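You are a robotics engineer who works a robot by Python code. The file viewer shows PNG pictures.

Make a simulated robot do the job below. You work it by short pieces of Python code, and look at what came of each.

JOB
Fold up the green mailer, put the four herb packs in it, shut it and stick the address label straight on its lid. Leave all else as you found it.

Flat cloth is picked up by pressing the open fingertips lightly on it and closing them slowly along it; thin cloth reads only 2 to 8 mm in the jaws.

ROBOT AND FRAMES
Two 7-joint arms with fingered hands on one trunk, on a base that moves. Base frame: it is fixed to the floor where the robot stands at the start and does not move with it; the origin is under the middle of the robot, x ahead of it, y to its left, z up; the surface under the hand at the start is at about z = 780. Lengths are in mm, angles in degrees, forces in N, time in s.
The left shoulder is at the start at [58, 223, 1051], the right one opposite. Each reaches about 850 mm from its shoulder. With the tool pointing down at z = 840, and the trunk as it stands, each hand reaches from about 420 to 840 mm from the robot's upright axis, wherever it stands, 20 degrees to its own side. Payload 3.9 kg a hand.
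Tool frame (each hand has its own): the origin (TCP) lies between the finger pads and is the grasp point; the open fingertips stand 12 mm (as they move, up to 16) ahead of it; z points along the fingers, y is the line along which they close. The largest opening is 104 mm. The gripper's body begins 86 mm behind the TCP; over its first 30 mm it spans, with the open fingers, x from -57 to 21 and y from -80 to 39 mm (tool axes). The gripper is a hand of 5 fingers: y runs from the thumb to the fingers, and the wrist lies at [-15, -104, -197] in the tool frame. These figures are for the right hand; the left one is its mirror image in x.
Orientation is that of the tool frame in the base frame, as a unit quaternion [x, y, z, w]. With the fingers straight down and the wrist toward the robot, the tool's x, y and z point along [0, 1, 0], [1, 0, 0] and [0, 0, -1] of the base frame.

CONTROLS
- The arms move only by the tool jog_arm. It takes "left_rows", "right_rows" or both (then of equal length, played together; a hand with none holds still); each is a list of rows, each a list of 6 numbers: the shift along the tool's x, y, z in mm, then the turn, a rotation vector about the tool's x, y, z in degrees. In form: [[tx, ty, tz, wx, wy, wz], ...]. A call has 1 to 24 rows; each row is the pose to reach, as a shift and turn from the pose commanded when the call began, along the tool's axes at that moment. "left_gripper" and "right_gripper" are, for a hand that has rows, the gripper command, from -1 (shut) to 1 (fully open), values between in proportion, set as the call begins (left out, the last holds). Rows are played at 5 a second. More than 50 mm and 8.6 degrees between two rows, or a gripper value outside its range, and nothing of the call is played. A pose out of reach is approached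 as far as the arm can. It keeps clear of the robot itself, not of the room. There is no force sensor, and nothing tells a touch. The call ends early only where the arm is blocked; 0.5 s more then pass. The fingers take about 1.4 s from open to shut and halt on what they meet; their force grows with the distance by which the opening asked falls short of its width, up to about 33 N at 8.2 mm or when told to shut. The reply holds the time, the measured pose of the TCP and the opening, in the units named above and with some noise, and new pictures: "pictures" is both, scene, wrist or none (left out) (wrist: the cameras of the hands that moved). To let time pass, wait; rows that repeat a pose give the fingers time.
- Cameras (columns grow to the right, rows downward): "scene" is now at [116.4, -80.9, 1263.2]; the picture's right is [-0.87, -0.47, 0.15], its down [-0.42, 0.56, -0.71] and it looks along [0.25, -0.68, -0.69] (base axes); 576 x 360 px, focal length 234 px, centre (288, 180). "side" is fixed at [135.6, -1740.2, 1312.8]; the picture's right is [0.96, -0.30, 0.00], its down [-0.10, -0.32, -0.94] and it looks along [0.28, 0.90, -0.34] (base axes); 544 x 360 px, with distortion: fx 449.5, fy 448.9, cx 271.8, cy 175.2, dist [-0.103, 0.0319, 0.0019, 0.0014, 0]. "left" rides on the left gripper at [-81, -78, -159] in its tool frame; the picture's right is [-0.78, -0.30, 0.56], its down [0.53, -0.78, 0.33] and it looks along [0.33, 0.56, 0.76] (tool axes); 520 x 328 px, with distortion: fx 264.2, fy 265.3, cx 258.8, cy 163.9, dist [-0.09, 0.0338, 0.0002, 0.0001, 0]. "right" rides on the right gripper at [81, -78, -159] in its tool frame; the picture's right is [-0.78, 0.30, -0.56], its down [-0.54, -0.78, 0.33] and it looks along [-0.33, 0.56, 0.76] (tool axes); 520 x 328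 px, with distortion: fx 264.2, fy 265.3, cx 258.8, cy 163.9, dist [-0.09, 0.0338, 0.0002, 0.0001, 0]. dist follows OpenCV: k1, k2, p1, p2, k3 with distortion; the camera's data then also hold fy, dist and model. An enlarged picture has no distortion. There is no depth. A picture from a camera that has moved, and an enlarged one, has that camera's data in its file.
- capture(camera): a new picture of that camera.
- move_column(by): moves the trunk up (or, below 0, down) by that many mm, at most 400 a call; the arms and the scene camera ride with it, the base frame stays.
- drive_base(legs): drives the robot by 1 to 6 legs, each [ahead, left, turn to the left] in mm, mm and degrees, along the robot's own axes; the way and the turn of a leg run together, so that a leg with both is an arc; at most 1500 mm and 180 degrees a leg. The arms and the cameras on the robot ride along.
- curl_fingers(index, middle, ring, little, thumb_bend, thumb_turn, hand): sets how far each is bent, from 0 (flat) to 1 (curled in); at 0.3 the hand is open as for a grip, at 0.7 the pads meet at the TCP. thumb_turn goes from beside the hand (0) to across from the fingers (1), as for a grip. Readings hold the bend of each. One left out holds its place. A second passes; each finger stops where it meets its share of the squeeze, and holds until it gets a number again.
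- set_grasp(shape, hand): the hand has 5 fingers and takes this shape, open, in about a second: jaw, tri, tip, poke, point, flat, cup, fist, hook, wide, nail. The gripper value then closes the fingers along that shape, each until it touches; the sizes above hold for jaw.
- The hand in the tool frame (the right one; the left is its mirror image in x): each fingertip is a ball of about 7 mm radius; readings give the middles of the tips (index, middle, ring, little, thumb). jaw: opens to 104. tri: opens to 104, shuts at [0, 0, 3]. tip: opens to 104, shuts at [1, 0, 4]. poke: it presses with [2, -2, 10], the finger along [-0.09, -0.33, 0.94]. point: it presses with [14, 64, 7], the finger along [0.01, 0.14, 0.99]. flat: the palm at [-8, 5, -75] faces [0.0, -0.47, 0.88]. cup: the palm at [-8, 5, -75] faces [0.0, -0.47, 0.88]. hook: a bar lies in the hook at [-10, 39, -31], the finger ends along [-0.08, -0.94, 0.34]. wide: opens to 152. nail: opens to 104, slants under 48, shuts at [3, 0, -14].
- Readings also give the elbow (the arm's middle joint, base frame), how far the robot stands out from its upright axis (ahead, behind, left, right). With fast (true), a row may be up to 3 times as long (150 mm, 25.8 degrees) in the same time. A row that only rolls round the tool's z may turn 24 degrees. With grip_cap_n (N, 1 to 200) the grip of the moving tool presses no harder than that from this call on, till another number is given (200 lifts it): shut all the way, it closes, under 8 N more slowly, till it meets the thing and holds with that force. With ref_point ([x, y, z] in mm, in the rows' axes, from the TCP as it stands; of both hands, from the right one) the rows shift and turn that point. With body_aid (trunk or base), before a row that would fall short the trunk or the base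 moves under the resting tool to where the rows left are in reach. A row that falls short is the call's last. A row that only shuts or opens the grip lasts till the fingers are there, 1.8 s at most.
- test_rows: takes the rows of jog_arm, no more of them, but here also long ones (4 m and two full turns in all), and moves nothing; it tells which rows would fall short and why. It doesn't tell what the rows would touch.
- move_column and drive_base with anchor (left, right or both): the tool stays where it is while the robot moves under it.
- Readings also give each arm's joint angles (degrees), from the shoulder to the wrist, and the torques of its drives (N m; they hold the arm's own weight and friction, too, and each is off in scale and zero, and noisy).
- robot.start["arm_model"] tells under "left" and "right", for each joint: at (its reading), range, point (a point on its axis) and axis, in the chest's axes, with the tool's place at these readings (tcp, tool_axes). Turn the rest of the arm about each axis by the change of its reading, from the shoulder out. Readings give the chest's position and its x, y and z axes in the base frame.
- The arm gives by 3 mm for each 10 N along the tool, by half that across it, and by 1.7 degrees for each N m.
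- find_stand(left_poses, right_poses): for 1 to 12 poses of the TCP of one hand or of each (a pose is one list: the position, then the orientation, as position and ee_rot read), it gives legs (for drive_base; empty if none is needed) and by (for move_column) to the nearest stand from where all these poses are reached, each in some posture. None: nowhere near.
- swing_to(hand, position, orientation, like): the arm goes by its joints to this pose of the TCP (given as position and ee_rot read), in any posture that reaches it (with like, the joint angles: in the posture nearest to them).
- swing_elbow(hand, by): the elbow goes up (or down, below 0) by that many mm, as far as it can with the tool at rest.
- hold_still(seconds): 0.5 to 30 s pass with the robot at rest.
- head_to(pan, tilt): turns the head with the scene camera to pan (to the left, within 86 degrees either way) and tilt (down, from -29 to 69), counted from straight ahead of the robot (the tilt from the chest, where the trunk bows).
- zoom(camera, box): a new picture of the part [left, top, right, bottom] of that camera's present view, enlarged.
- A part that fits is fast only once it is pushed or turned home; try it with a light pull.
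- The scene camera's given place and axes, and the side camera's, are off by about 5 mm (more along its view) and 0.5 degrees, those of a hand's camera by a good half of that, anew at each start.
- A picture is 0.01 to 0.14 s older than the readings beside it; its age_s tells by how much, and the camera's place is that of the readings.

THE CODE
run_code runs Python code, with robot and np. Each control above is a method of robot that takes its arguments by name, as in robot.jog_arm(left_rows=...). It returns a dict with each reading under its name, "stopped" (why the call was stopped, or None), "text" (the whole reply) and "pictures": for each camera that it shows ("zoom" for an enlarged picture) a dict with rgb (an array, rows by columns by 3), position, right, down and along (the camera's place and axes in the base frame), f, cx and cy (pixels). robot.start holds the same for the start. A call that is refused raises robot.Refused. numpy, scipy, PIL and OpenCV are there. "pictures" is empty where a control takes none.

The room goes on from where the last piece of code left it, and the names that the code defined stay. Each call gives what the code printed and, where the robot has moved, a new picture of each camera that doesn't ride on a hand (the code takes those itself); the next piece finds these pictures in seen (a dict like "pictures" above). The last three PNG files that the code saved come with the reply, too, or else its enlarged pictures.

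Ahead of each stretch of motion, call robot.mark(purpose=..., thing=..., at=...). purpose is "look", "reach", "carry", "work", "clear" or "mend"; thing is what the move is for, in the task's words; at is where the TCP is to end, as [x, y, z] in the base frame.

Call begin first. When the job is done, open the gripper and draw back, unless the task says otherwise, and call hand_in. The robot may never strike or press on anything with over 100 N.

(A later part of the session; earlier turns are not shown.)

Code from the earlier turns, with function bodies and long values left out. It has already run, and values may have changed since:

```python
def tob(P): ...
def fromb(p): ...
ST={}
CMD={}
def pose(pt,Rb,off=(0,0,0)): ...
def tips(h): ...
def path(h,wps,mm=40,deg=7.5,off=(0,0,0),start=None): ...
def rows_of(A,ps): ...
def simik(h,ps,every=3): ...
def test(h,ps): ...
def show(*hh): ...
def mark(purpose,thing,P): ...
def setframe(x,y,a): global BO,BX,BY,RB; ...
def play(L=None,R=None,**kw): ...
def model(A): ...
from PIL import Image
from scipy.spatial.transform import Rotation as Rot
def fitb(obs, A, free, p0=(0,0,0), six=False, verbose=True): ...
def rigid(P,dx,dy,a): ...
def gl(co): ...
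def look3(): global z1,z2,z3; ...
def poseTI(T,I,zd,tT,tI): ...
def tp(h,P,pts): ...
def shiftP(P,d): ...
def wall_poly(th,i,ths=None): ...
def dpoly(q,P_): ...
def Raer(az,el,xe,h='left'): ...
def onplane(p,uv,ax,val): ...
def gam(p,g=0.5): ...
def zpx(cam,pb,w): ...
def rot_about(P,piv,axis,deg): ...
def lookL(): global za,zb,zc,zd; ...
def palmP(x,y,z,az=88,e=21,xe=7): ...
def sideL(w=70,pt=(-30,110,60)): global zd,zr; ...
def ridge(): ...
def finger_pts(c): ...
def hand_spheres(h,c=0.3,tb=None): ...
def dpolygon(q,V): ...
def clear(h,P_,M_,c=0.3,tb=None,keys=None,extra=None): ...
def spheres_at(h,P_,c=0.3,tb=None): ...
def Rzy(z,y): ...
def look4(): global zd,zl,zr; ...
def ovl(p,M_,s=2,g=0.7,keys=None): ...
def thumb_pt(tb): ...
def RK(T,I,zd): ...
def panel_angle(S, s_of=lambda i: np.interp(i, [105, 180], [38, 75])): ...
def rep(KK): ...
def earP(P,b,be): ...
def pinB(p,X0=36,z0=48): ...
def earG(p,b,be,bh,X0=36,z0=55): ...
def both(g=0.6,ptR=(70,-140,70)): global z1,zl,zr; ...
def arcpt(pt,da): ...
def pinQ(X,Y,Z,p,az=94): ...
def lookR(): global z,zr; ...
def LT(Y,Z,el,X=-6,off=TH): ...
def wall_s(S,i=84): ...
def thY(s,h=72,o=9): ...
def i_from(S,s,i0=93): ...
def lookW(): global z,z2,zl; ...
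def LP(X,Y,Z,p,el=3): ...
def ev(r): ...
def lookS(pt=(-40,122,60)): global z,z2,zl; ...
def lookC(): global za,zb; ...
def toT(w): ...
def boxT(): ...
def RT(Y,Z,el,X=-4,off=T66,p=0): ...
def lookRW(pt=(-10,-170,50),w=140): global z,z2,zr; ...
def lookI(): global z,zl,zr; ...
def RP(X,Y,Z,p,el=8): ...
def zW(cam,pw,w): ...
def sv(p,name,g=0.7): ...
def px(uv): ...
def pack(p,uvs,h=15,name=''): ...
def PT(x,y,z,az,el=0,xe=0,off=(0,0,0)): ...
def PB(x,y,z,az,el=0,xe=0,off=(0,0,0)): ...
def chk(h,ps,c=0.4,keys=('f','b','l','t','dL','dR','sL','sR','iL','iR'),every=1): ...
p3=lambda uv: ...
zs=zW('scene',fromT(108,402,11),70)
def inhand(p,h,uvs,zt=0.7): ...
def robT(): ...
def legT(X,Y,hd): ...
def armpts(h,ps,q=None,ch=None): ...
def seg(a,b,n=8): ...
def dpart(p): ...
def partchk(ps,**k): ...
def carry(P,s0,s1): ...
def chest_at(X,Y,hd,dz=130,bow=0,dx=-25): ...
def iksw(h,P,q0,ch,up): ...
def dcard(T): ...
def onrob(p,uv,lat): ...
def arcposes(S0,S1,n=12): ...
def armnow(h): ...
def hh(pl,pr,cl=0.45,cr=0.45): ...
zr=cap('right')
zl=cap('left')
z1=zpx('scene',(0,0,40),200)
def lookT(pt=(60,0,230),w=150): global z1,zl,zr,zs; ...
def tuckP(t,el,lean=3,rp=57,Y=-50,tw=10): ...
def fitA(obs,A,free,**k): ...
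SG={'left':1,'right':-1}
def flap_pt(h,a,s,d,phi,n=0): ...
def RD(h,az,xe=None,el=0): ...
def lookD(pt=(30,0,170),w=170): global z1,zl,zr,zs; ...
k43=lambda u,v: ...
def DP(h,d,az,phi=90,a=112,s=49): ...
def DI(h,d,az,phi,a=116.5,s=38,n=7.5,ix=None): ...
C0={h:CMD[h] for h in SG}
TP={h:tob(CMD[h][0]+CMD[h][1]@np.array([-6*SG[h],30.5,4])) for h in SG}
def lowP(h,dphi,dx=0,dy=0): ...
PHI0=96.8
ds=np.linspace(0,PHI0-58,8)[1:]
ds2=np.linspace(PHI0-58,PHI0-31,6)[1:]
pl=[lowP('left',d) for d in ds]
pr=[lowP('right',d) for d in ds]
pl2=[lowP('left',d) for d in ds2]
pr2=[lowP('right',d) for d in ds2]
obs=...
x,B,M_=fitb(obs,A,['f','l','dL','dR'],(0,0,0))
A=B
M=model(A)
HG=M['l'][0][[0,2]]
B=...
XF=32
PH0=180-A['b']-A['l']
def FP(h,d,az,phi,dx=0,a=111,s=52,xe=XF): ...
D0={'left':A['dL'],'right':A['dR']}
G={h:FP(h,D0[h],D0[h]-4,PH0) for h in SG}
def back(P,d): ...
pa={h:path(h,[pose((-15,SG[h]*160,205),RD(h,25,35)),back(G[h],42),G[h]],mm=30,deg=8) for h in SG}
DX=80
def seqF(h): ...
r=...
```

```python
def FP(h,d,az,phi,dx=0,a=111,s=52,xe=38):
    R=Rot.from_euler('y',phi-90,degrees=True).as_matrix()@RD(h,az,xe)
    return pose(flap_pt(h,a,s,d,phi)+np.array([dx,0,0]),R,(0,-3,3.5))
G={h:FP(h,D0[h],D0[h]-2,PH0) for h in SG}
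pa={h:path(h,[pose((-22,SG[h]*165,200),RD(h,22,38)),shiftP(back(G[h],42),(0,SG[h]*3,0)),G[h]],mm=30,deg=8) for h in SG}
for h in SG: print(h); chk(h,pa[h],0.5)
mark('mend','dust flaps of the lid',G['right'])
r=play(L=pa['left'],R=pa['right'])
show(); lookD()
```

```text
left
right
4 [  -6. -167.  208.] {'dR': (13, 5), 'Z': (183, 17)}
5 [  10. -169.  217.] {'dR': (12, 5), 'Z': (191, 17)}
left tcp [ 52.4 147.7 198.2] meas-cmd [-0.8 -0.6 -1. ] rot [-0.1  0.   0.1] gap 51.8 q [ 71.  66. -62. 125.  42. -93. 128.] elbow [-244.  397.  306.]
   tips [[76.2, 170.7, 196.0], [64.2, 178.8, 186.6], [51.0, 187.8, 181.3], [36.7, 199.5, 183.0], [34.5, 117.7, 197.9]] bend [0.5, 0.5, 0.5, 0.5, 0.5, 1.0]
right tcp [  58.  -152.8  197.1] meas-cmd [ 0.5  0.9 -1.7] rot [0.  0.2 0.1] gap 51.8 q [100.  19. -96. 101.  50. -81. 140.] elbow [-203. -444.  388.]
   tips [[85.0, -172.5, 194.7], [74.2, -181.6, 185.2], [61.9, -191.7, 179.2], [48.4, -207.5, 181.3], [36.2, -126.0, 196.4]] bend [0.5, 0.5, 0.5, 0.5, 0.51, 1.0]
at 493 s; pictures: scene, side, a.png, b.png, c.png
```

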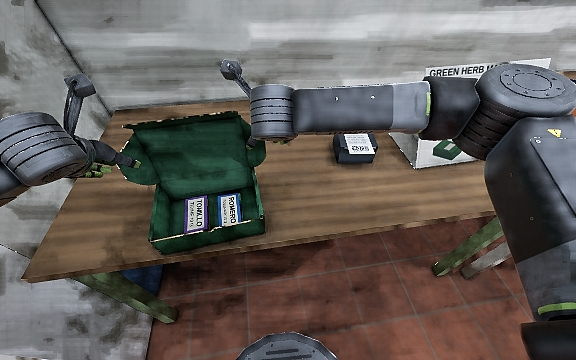

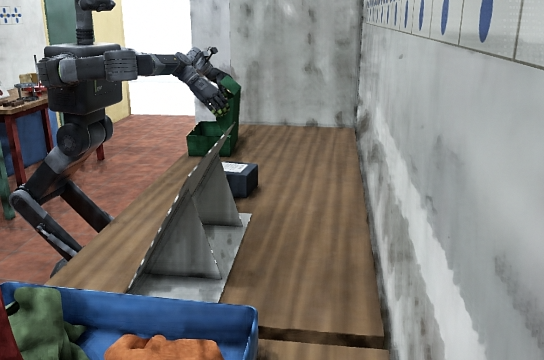

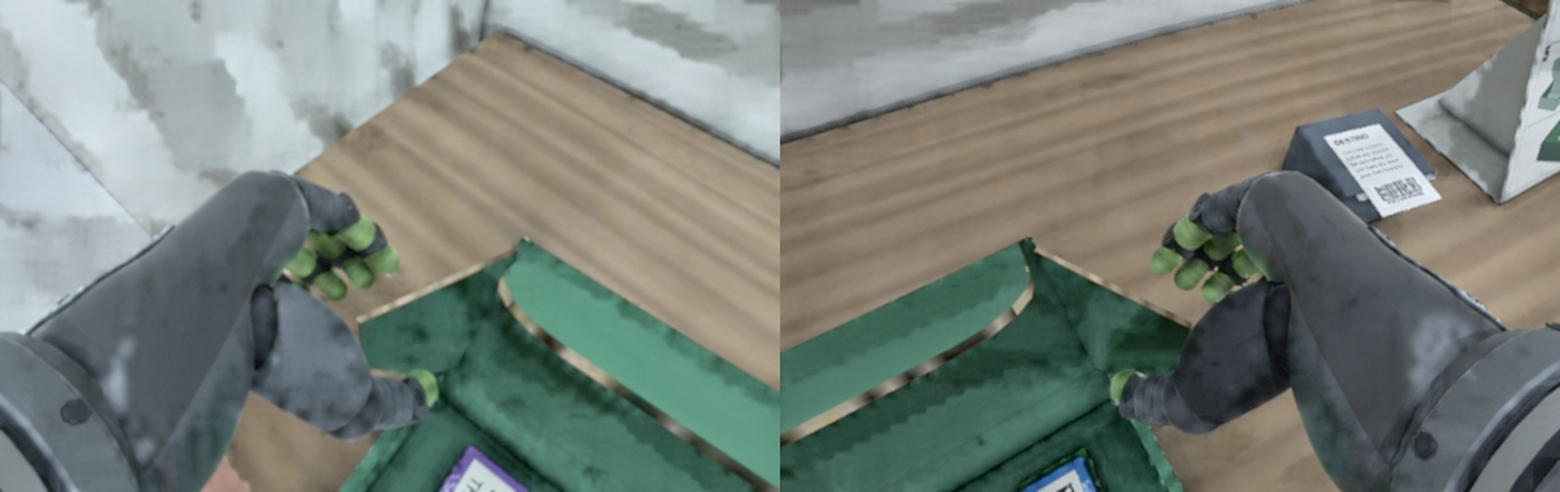

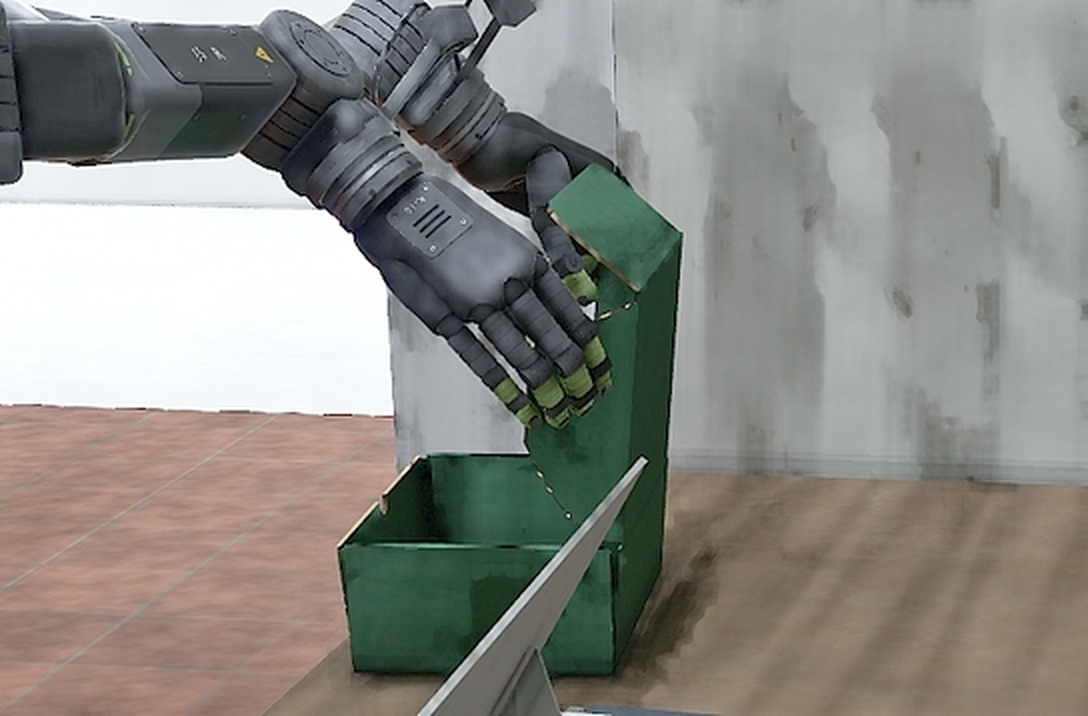

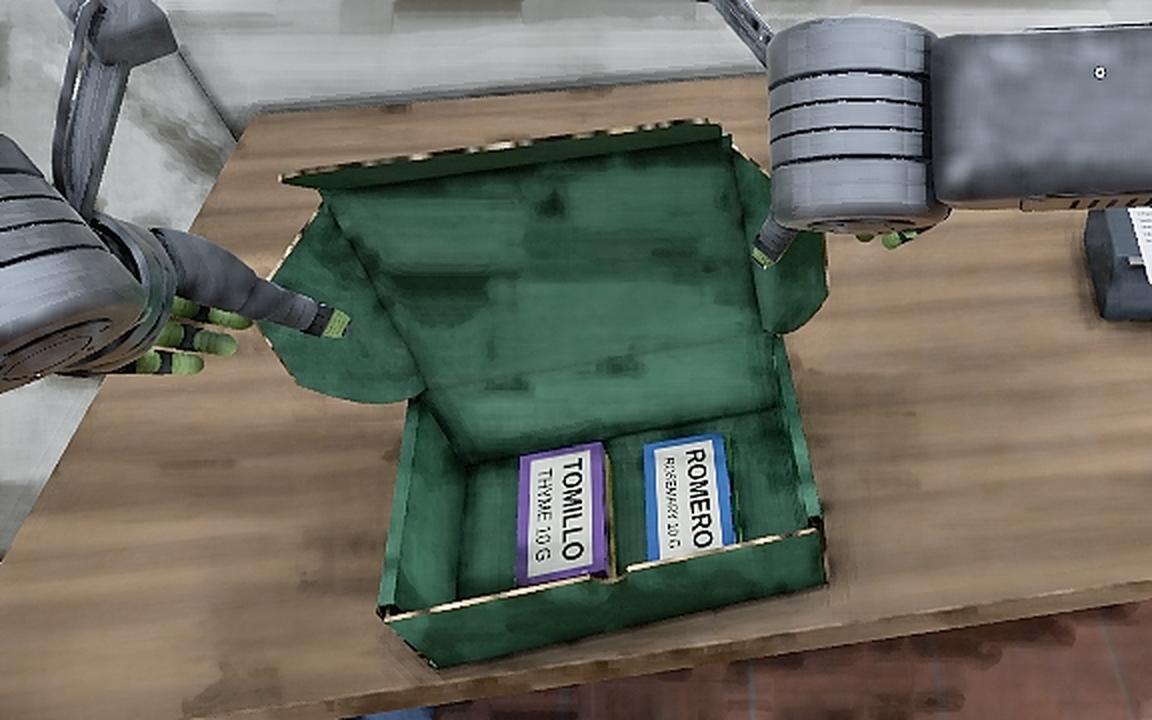

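```python
r=play(L=[G['left']]*2,R=[G['right']]*2,lg=-1,rg=-1,grip_cap_n=28)
print(ST['left_finger_gap'],ST['right_finger_gap'])
DX=80; AZF=64
def seqF(h):
    o=[FP(h,D0[h]+(95-D0[h])*t,D0[h]-2+(AZF-D0[h]+2)*t,PH0+(91-PH0)*t,DX*t) for t in np.linspace(0,1,9)[1:]]
    return o,[FP(h,95,AZF,p,DX) for p in np.linspace(91,48,9)[1:]]
aL,bL=seqF('left'); aR,bR=seqF('right'); print(hh(bL,bR,0.7,0.7))
r=robot.test_rows(left_rows=rows_of(CMD['left'],aL+bL),right_rows=rows_of(CMD['right'],aR+bR)); print([l[:300] for l in r['text'].split('\n') if 'fingertips' not in l])
mark('work','dust flaps of the lid',aR[-1])
r=play(L=aL,R=aR)
show(); lookD((100,0,150))
```

```text
0.3 0.0
[57, 57, 57, 57, 57, 57, 57, 57]
['every row is in reach']
left tcp [114.9 120.3 197.1] meas-cmd [0.3 4.2 1. ] rot [0.5 0.5 0.6] gap 0.3 q [ 73.  52. -66. 112.  30. -99. 133.] elbow [-191.  342.  292.]
   tips [[125.5, 122.4, 196.8], [108.7, 123.9, 188.1], [91.5, 126.4, 183.9], [79.1, 139.3, 181.2], [115.0, 111.9, 197.5]] bend [0.66, 0.72, 0.73, 0.72, 0.68, 1.0]
right tcp [ 114.7 -119.7  195.8] meas-cmd [ 0.2 -3.6 -0.3] rot [-0.9  0.7 -1. ] gap 0.0 q [ 98.   2. -97.  80.  46. -90. 149.] elbow [-177. -352.  380.]
   tips [[124.6, -122.4, 196.7], [112.5, -124.4, 187.6], [93.0, -124.9, 181.7], [78.0, -139.8, 179.6], [117.0, -111.4, 197.1]] bend [0.7, 0.71, 0.73, 0.72, 0.69, 0.99]
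at 498 s; pictures: scene, side, a.png, b.png, c.png
```

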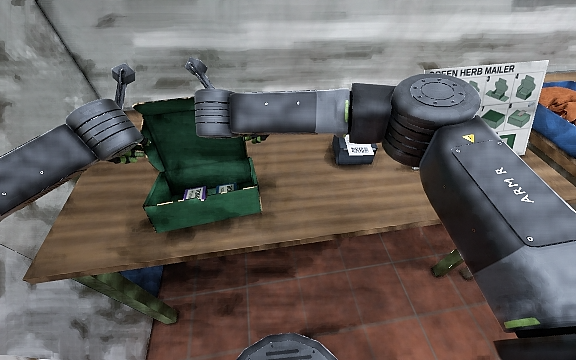

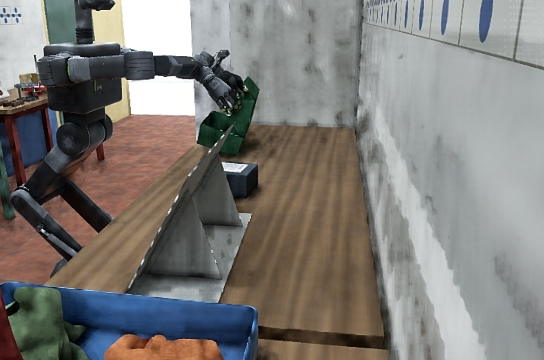

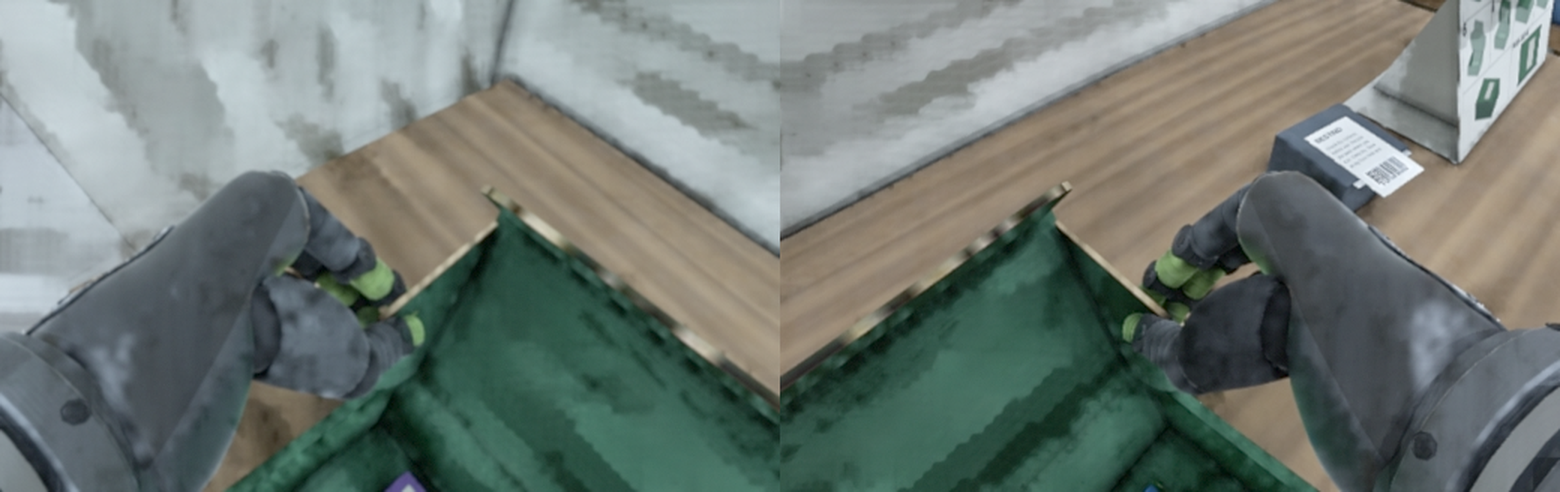

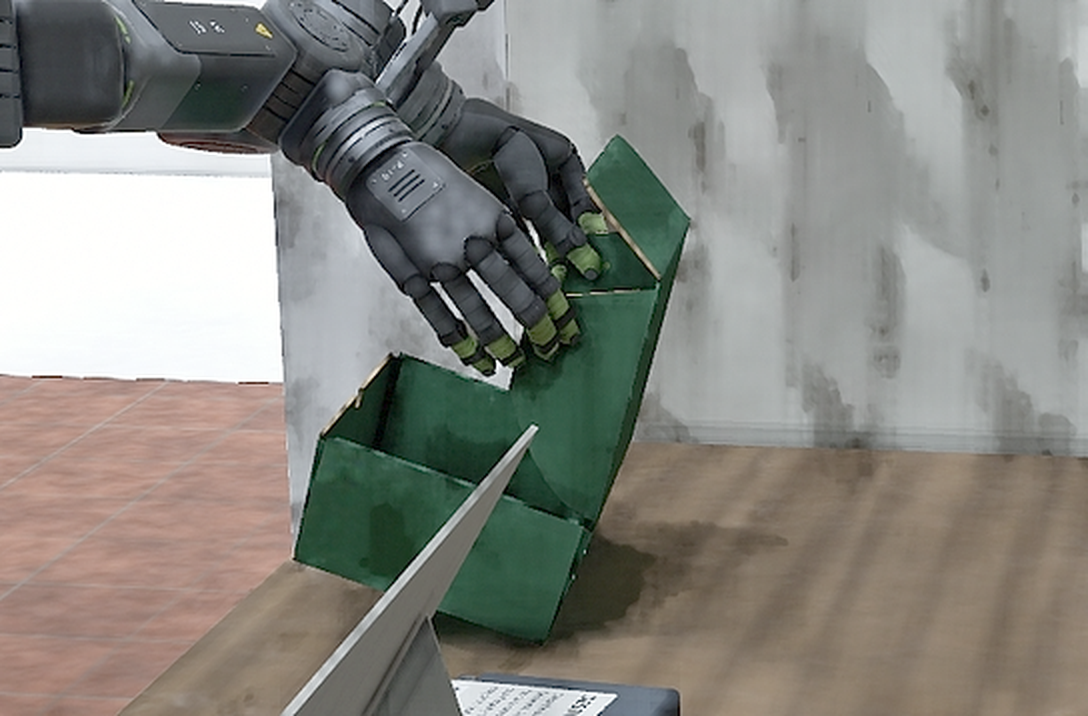

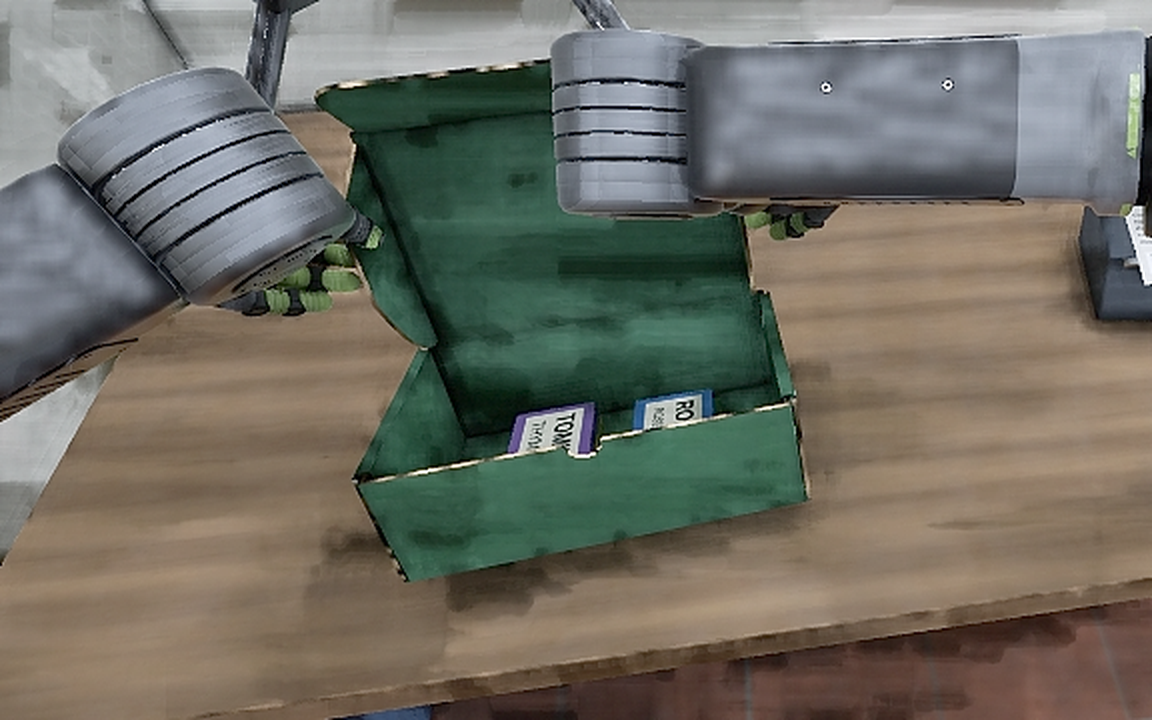

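```python
A.update(dL=90,dR=90,l=-3,t=56)
obs=[(z1,'f',2,(356,483)),(z1,'f',1,(795,401)),(z1,'f',3,(408,581)),(z1,'sR',0,(809,498)),(z1,'l',2,(353,133)),
 (zs,'sR',0,(294,561)),(zs,'sR',1,(544,643)),(zs,'sR',3,(322,436)),(zs,'sR',2,(587,526)),(zs,'sL',3,(393,354)),(zs,'l',1,(661,281)),(zs,'l',2,(689,217)),
 (zl,'dL',6,k43(497,223)),(zl,'dL',5,k43(381,314)),(zr,'dR',6,k43(277,223)),(zr,'dR',5,k43(385,313))]
x,B,M_=fitb(obs,A,['l','dL','dR'],(20,0,0),six=True)
R6=Rot.from_euler('ZYX',[x[2],x[4],x[5]],degrees=True).as_matrix(); t6=np.array([x[0],x[1],x[3]])
print('back edge',M_['base'][1:3].round(1))
for h in SG:
    for i,nm in((0,'index'),(4,'thumb')):
        p=R6.T@(tips(h)[i]-t6); print(h,nm,p.round(1))
Image.fromarray(ovl(zs,M_,keys=['base','f','b','l','t','sL','sR','dL','dR'])).save('a.png')
Image.fromarray(ovl(zr,M_,keys=['base','f','b','l','t','sL','sR','dL','dR'])).save('b.png')
```

```text
pose [27.5  0.2  0.6 27.  18.9  0.5] {'l': np.float64(3.8), 'dL': np.float64(87.7), 'dR': np.float64(90.7)}
res [[1.4, 0.4], [-2.5, 0.6], [1.4, 0.1], [0.7, 0.9], [-2.4, 0.2], [-1.6, -1.4], [0.6, 0.5], [3.0, 1.4], [-1.9, -0.3], [1.4, -2.5], [0.6, 0.5], [-1.0, 0.2], [0.9, -0.5], [0.4, -0.4], [-0.2, -1.1], [0.6, 0.6]]
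back edge [[ 106.  -127.     1. ]
 [ 104.1  129.     3. ]]
left index [ 38.9 122.8 191.8]
left thumb [ 28.6 112.4 189.1]
right index [  35.7 -122.   192.6]
right thumb [  28.5 -110.9  190.5]
at 498 s; pictures: a.png, b.png
```

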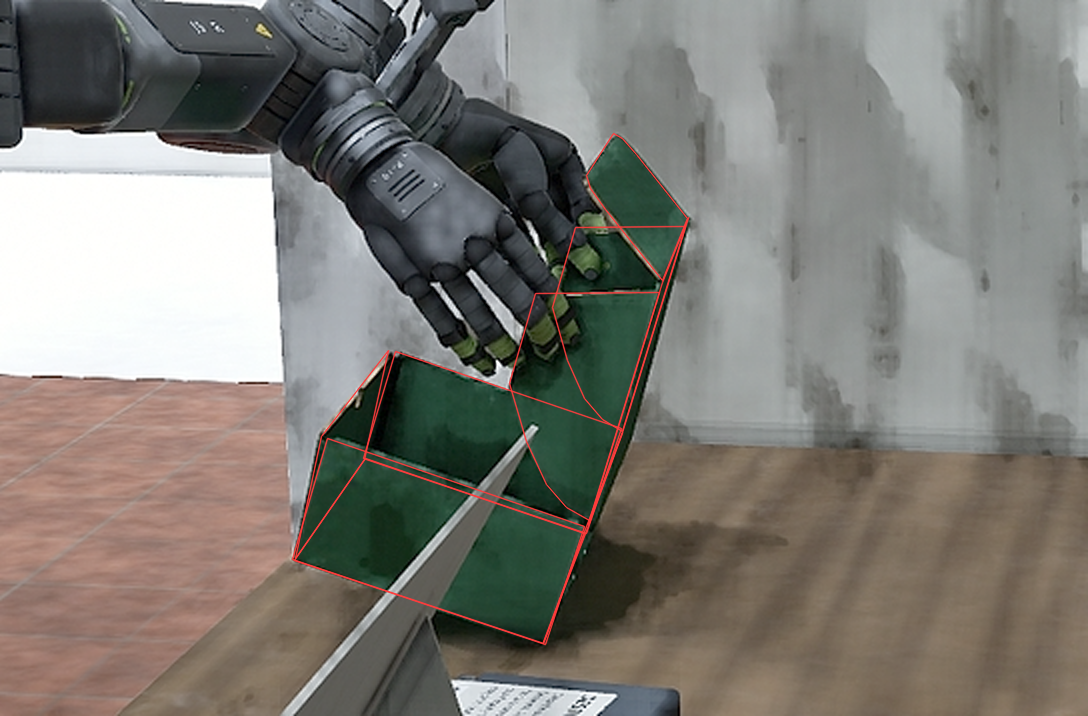

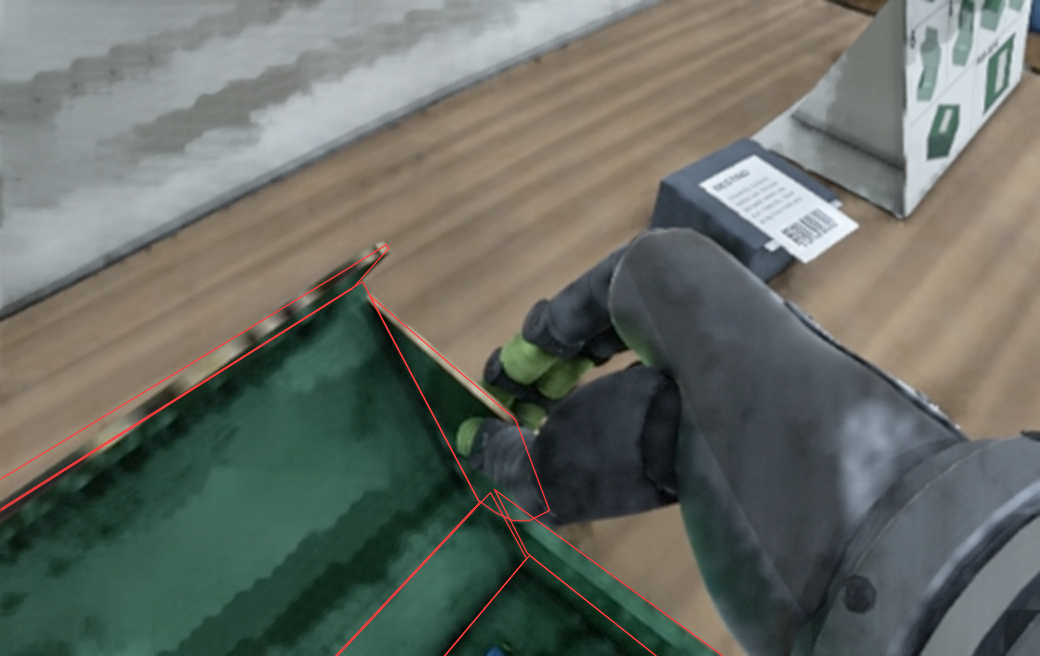

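```python
C0={h:CMD[h] for h in SG}
PV=np.array([106.0,0.5]); PN=np.array([119.5,196.5])
def rollP(h,deg,dy=0):
    v=PN-PV; a=np.radians(deg); w=np.array([v[0]*np.cos(a)-v[1]*np.sin(a),v[0]*np.sin(a)+v[1]*np.cos(a)])-v
    return shiftP(C0[h],(w[0],-SG[h]*dy,w[1]))
ro={h:[rollP(h,19*t,3*t) for t in np.linspace(0,1,7)[1:]] for h in SG}
HG2=np.array([85+23.5,81.4]); PN2=PN+(tob(ro['left'][-1][0])-tob(C0['left'][0]))[[0,2]]; print(PN2)
def lidP(h,P,piv,dphi,lag=0):
    Q=rot_about(P,(piv[0],0,piv[1]),(0,1,0),-dphi); c=tob(Q[0]+Q[1]@np.array([0,-3,3.5]))
    return rot_about(Q,c,(0,1,0),lag)
lo={h:[lidP(h,ro[h][-1],HG2,41*t,6*t) for t in np.linspace(0,1,9)[1:]] for h in SG}
r=robot.test_rows(left_rows=rows_of(CMD['left'],ro['left']+lo['left']),right_rows=rows_of(CMD['right'],ro['right']+lo['right'])); print([l[:300] for l in r['text'].split('\n') if 'fingertips' not in l])
for h in SG: simik(h,ro[h]+lo[h],4)
print(hh(lo['left'],lo['right'],0.7,0.7)); partchk(ro['left']+lo['left'])
mark('mend','mailer, rocked back on its rear edge',ro['right'][-1])
r=play(L=ro['left'],R=ro['right'])
show(); lookD((50,0,150))
```

```text
[ 54.9531425 190.2168109]
['every row is in reach']
0 [  72.   52.  -66.  115.   30. -100.  135.] 0.0 elbow [-190.  347.  287.] wrist [-59.  80. 345.]
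4 [  70.   55.  -66.  124.   30. -104.  139.] 0.0 elbow [-201.  359.  285.] wrist [-102.   78.  341.]
8 [  62.   59.  -73.  135.    9. -104.  151.] 0.0 elbow [-227.  375.  264.] wrist [-169.   78.  278.]
12 [  51.   58.  -86.  134.  -25. -105.  165.] 0.0 elbow [-248.  375.  228.] wrist [-218.   78.  180.]
13 [  48.   57.  -89.  132.  -33. -105.  168.] 0.0 elbow [-252.  372.  219.] wrist [-226.   78.  154.]
0 [ 98.   3. -97.  84.  45. -90. 151.] 0.0 elbow [-177. -357.  380.] wrist [-59. -80. 346.]
4 [ 97.   5. -97.  94.  45. -96. 157.] 0.0 elbow [-179. -369.  380.] wrist [-102.  -78.  341.]
8 [  93.    6. -104.  106.   29. -103.  172.] 0.0 elbow [-179. -371.  353.] wrist [-169.  -78.  279.]
12 [  74.    6. -106.  107.   -7. -113.  172.] 0.0 elbow [-201. -373.  247.] wrist [-218.  -78.  180.]
13 [  70.    7. -107.  106.  -16. -113.  172.] 0.0 elbow [-210. -372.  224.] wrist [-226.  -78.  154.]
[51, 51, 51, 51, 51, 51, 51, 51]
[(132, 0), (129, 0), (127, 0), (124, 0), (122, 0), (120, 0), (115, 0), (112, 0), (110, 0), (111, 0), (112, 0), (114, 0), (118, 0), (122, 0)]
left tcp [ 51.1 118.4 193. ] meas-cmd [1.1 5.3 3.2] rot [ 0.3 -0.6  1.5] gap 0.3 q [  71.   56.  -66.  126.   30. -106.  141.] elbow [-205.  362.  287.]
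   tips [[62.0, 121.7, 193.0], [44.5, 121.7, 183.7], [27.8, 124.2, 179.3], [15.3, 136.8, 176.4], [50.6, 109.4, 193.6]] bend [0.66, 0.71, 0.73, 0.72, 0.68, 1.0]
right tcp [  49.1 -119.7  192.4] meas-cmd [-0.9 -6.6  2.6] rot [-0.9 -0.4 -1.3] gap 0.0 q [ 99.   5. -98.  96.  46. -98. 159.] elbow [-180. -370.  382.]
   tips [[58.9, -122.4, 193.5], [48.7, -124.5, 184.0], [27.6, -124.8, 177.9], [12.6, -139.5, 175.5], [51.4, -111.4, 193.8]] bend [0.7, 0.7, 0.73, 0.72, 0.69, 1.0]
at 499 s; pictures: scene, side, a.png, b.png, c.png
```

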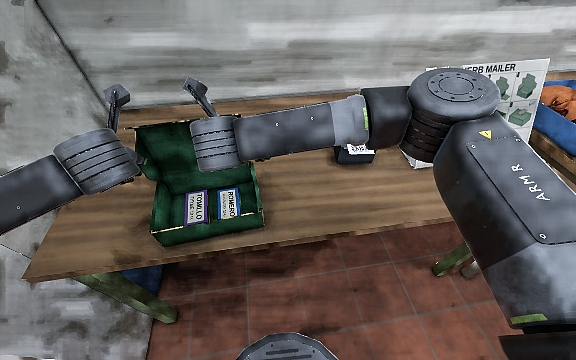

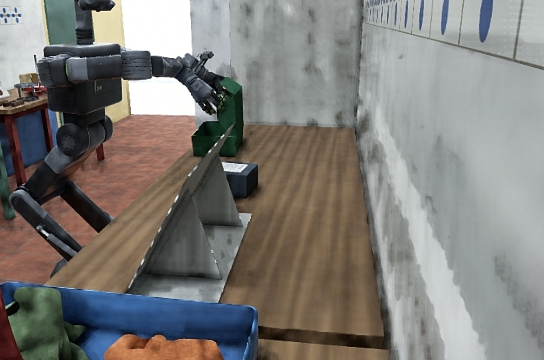

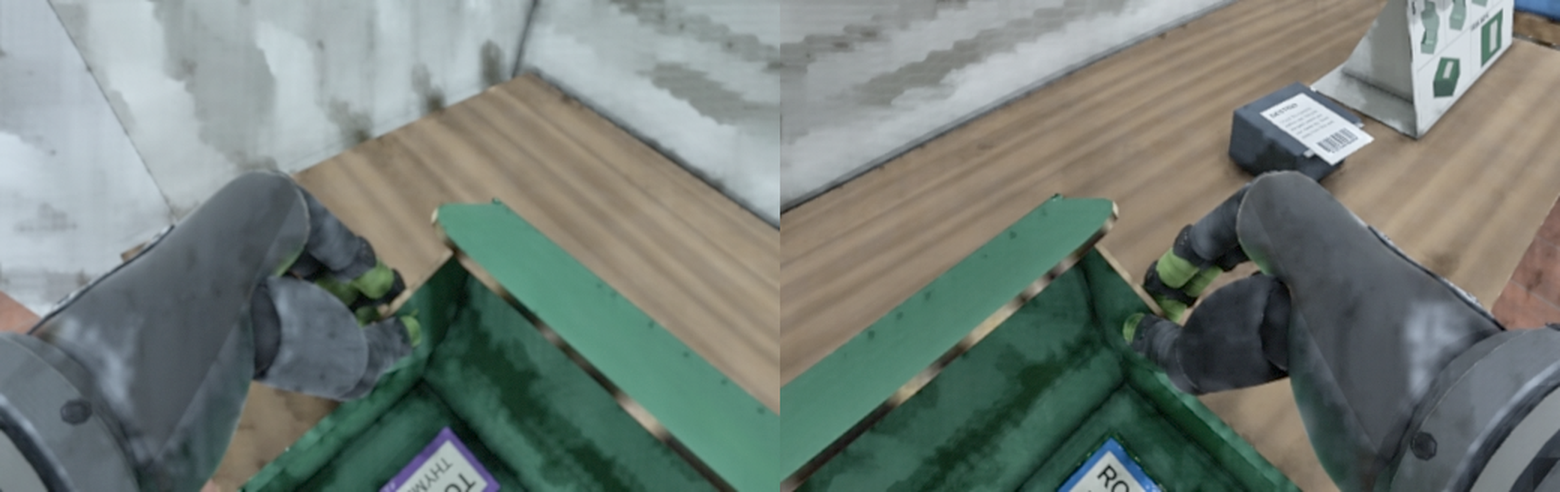

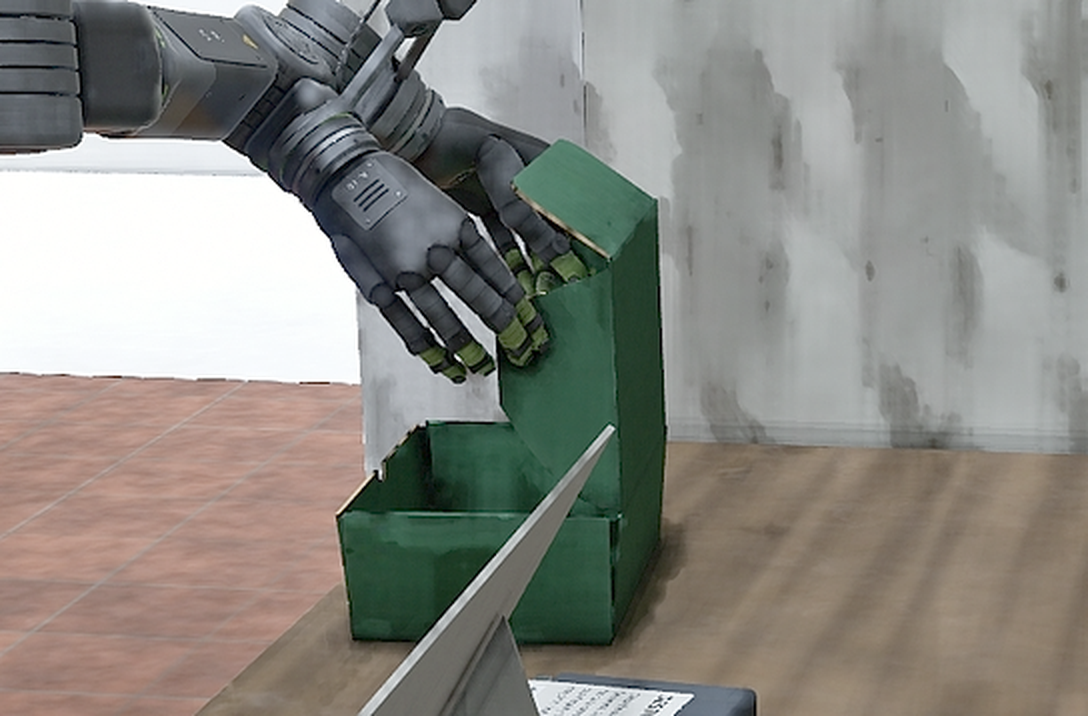

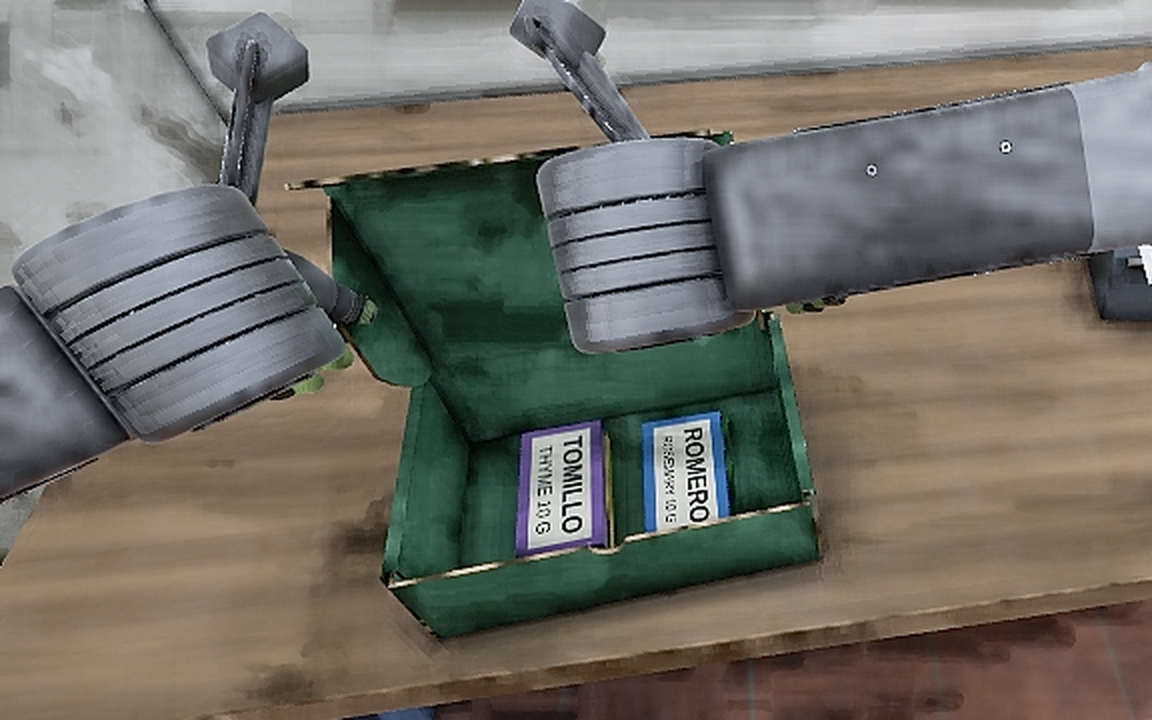

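```python
zl2=zpx('left',(80,117,130),170); zr2=zpx('right',(80,-117,130),170); sv(zl2,'a.png',0.5); sv(zr2,'b.png',0.5)
z2=zpx('scene',(70,117,120),70); sv(z2,'c.png',0.5)
```

```text
at 499 s; pictures: a.png, b.png, c.png
```

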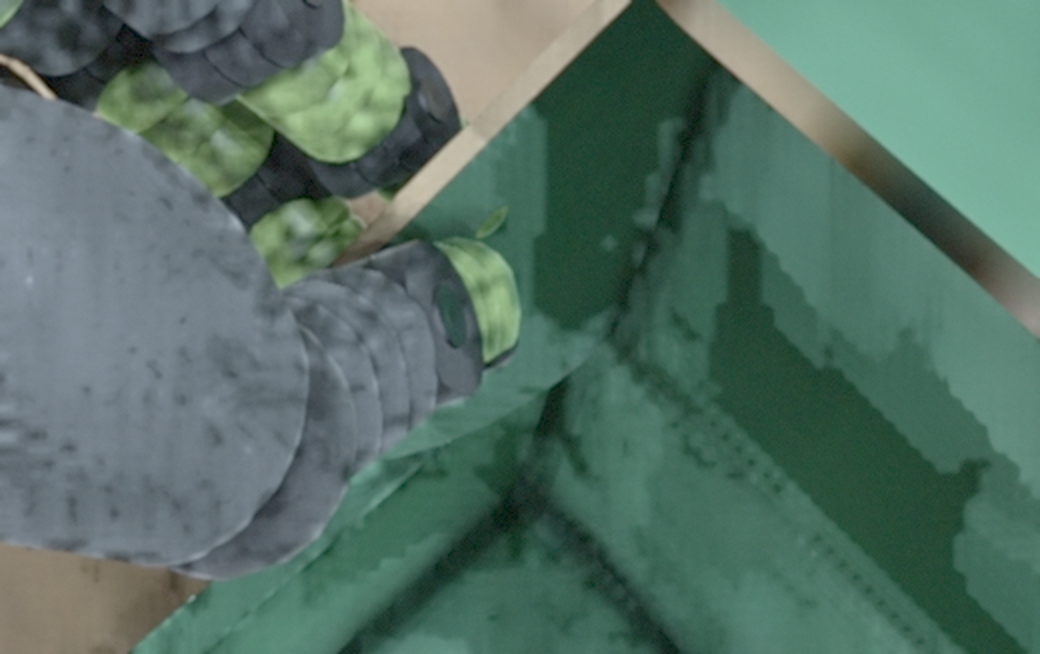

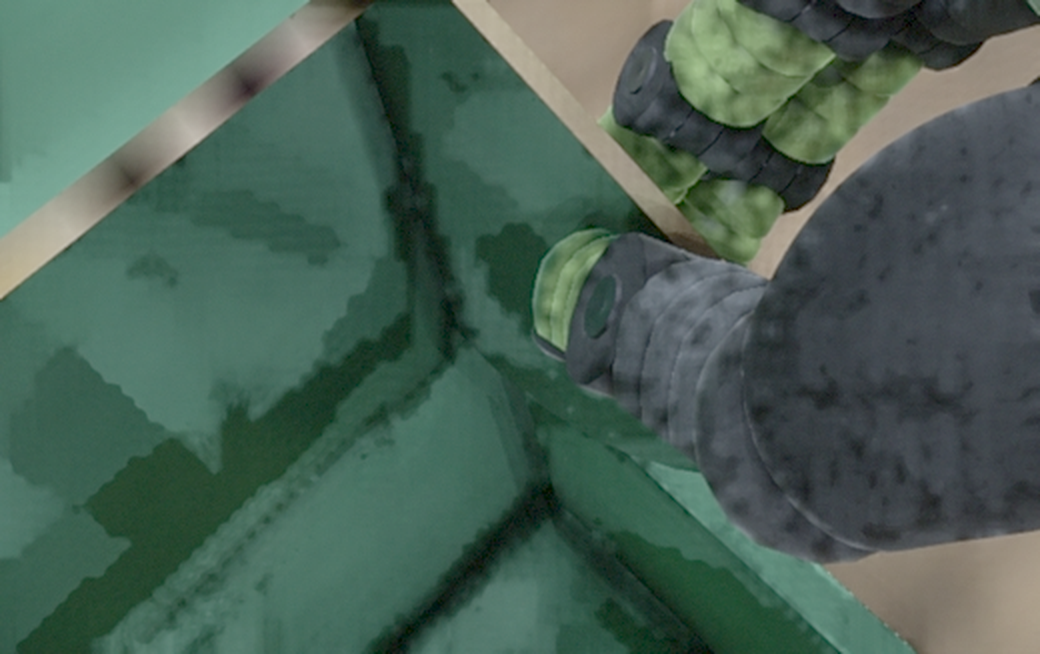

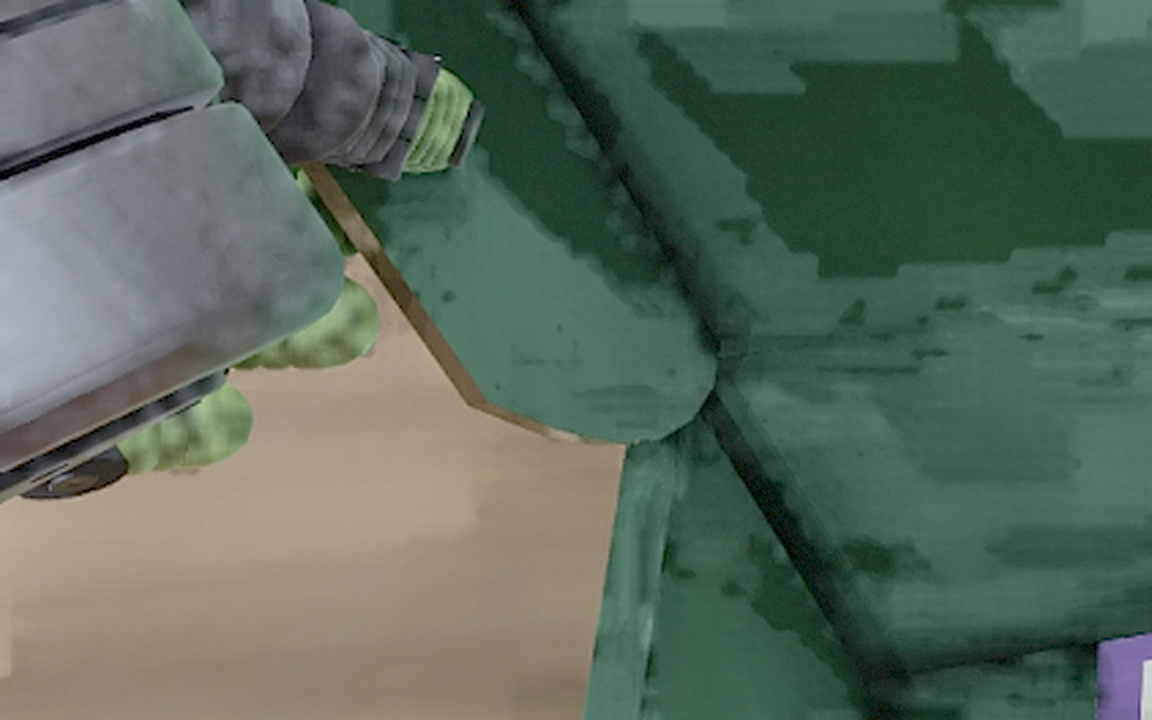

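```python
A.update(dL=90,dR=90,l=4,t=56)
obs=[(z1,'f',2,(389,587)),(z1,'f',1,(812,503)),(z1,'f',3,(440,636)),(z1,'sR',0,(820,559)),(z1,'l',2,(326,187)),(z2,'dL',4,(474,404)),
 (zs,'sR',0,(352,640)),(zs,'sR',1,(613,643)),(zs,'sR',3,(341,514)),(zs,'sR',2,(613,517)),(zs,'sL',3,(421,421)),(zs,'l',1,(611,260)),(zs,'l',2,(657,199)),(zs,'dR',4,(500,401)),
 (zl,'l',2,k43(497,200)),(zl2,'dL',5,(345,262)),(zr,'l',1,k43(277,196)),(zr2,'dR',5,(705,248)),(zl2,'base',2,(522,492)),(zr2,'base',1,(547,487))]
x,B,M_=fitb(obs[:-2],A,['f','l','dL','dR'],(23,0,0))
Image.fromarray(ovl(zl2,M_,keys=['b','l','t','sL','iL','dL'],g=0.5)).save('a.png')
Image.fromarray(ovl(zr2,M_,keys=['b','l','t','sR','iR','dR'],g=0.5)).save('b.png')
Image.fromarray(ovl(z2,M_,keys=['b','l','t','sL','iL','dL'],g=0.5)).save('c.png')
```

```text
pose [19.8 -0.8 -0.3] {'f': np.float64(84.8), 'l': np.float64(1.2), 'dL': np.float64(90.9), 'dR': np.float64(91.5)}
res [[-0.4, 0.4], [-0.8, -0.4], [2.4, 0.1], [1.4, -0.9], [-1.3, -1.8], [-0.2, -2.2], [-0.5, -0.5], [-0.1, 0.2], [1.5, -0.0], [-2.5, 0.3], [1.4, -0.1], [1.2, -0.2], [0.4, 1.1], [-0.8, -0.9], [-0.6, -0.1], [-2.0, 1.7], [-0.5, -1.0], [2.2, 2.2]]
at 499 s; pictures: a.png, b.png, c.png
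```

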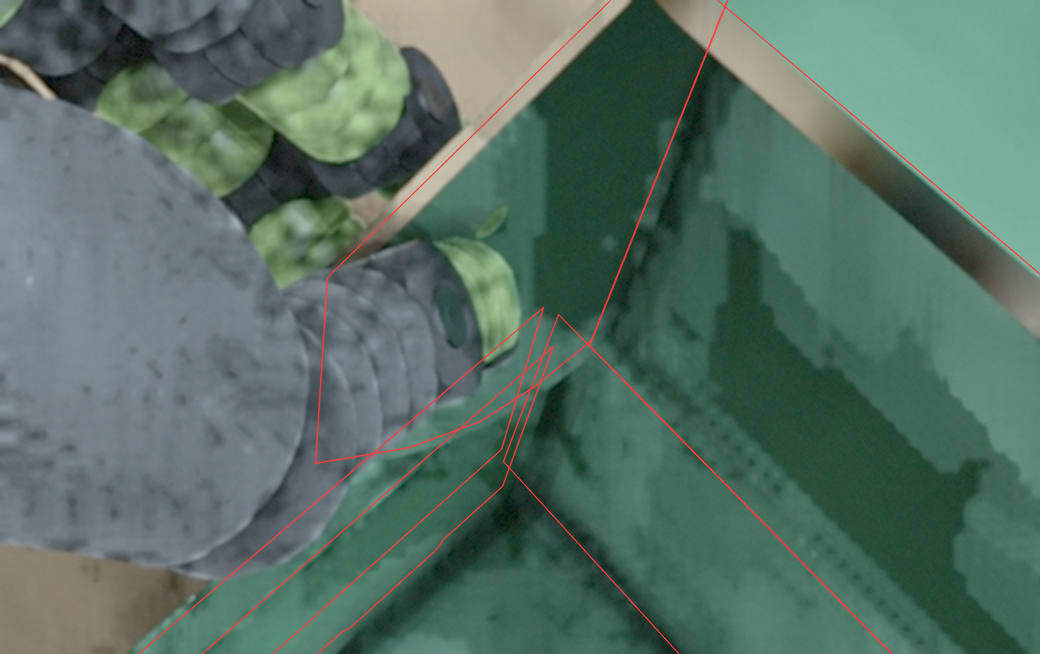

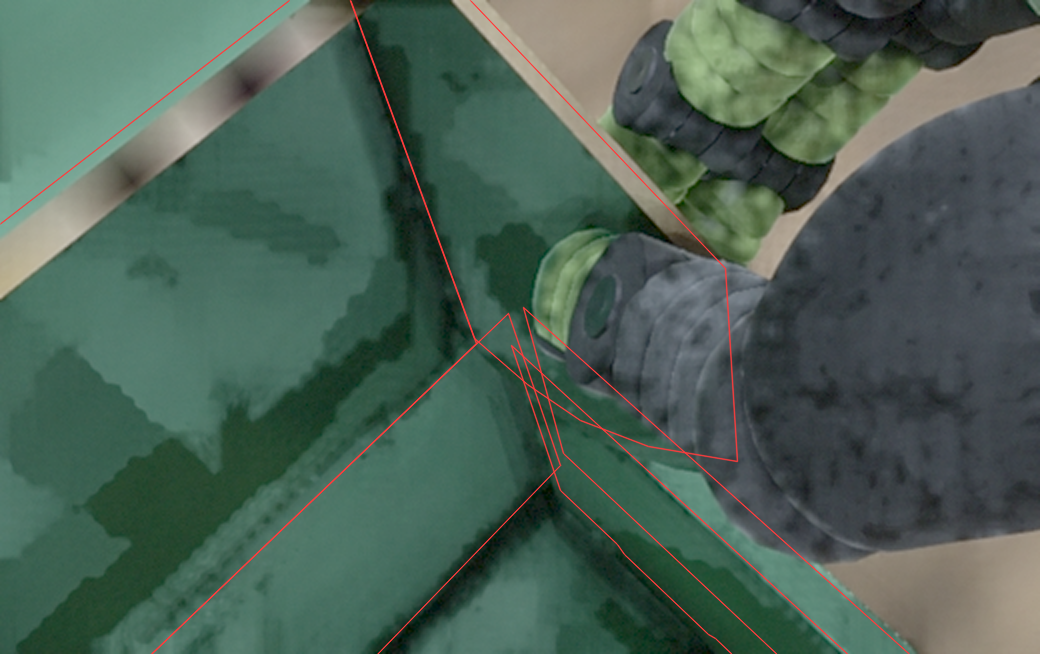

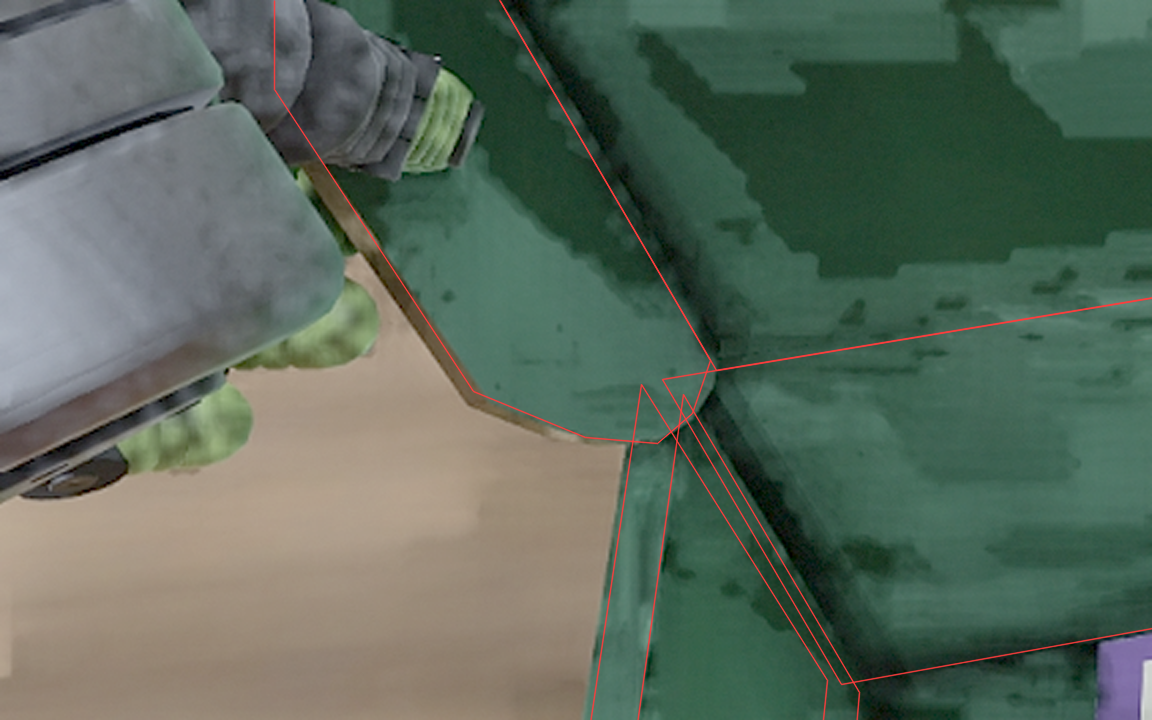

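```python
setframe(*x[:3]); A=B; M=model(A); HG=M['l'][0][[0,2]]; print(HG,boxT())
C0={h:CMD[h] for h in SG}
ts=np.linspace(0,1,10)[1:]
lo={h:[lidP(h,shiftP(C0[h],(0,-SG[h]*2.5*min(1,3*t),1.5*min(1,3*t))),HG,44*t,7*t) for t in ts] for h in SG}
r=robot.test_rows(left_rows=rows_of(CMD['left'],lo['left']),right_rows=rows_of(CMD['right'],lo['right'])); print([l[:300] for l in r['text'].split('\n') if 'fingertips' not in l])
assert r['text'].startswith('every')
mark('work','lid of the mailer',lo['right'][-1])
r=play(L=lo['left'][:6],R=lo['right'][:6])
show(); lookD((20,0,130))
```

```text
[84.98955099 81.42385773] (array([-89.5,  60.1,   0. ]), np.float64(5.4))
['every row is in reach']
left tcp [-18.9 117.3 151.3] meas-cmd [-1.9  5.8  1.1] rot [-0.2 -0.7  1.7] gap 0.3 q [  52.   58.  -78.  137.  -15. -106.  159.] elbow [-270.  373.  234.]
   tips [[-9.0, 120.7, 155.9], [-21.0, 120.6, 140.1], [-34.3, 123.0, 129.2], [-44.6, 135.5, 121.2], [-19.5, 108.3, 151.7]] bend [0.65, 0.71, 0.73, 0.72, 0.69, 1.0]
right tcp [ -17.9 -113.7  152.8] meas-cmd [-2. -4.  2.] rot [-0.3 -0.4 -1.4] gap 0.0 q [  80.    6. -104.  108.    4. -114.  171.] elbow [-209. -371.  277.]
   tips [[-8.6, -119.0, 157.0], [-19.5, -118.5, 141.6], [-31.3, -119.0, 130.7], [-43.9, -133.9, 122.3], [-17.7, -107.0, 153.5]] bend [0.69, 0.71, 0.73, 0.72, 0.69, 1.0]
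at 501 s; pictures: scene, side, a.png, b.png, c.png
```

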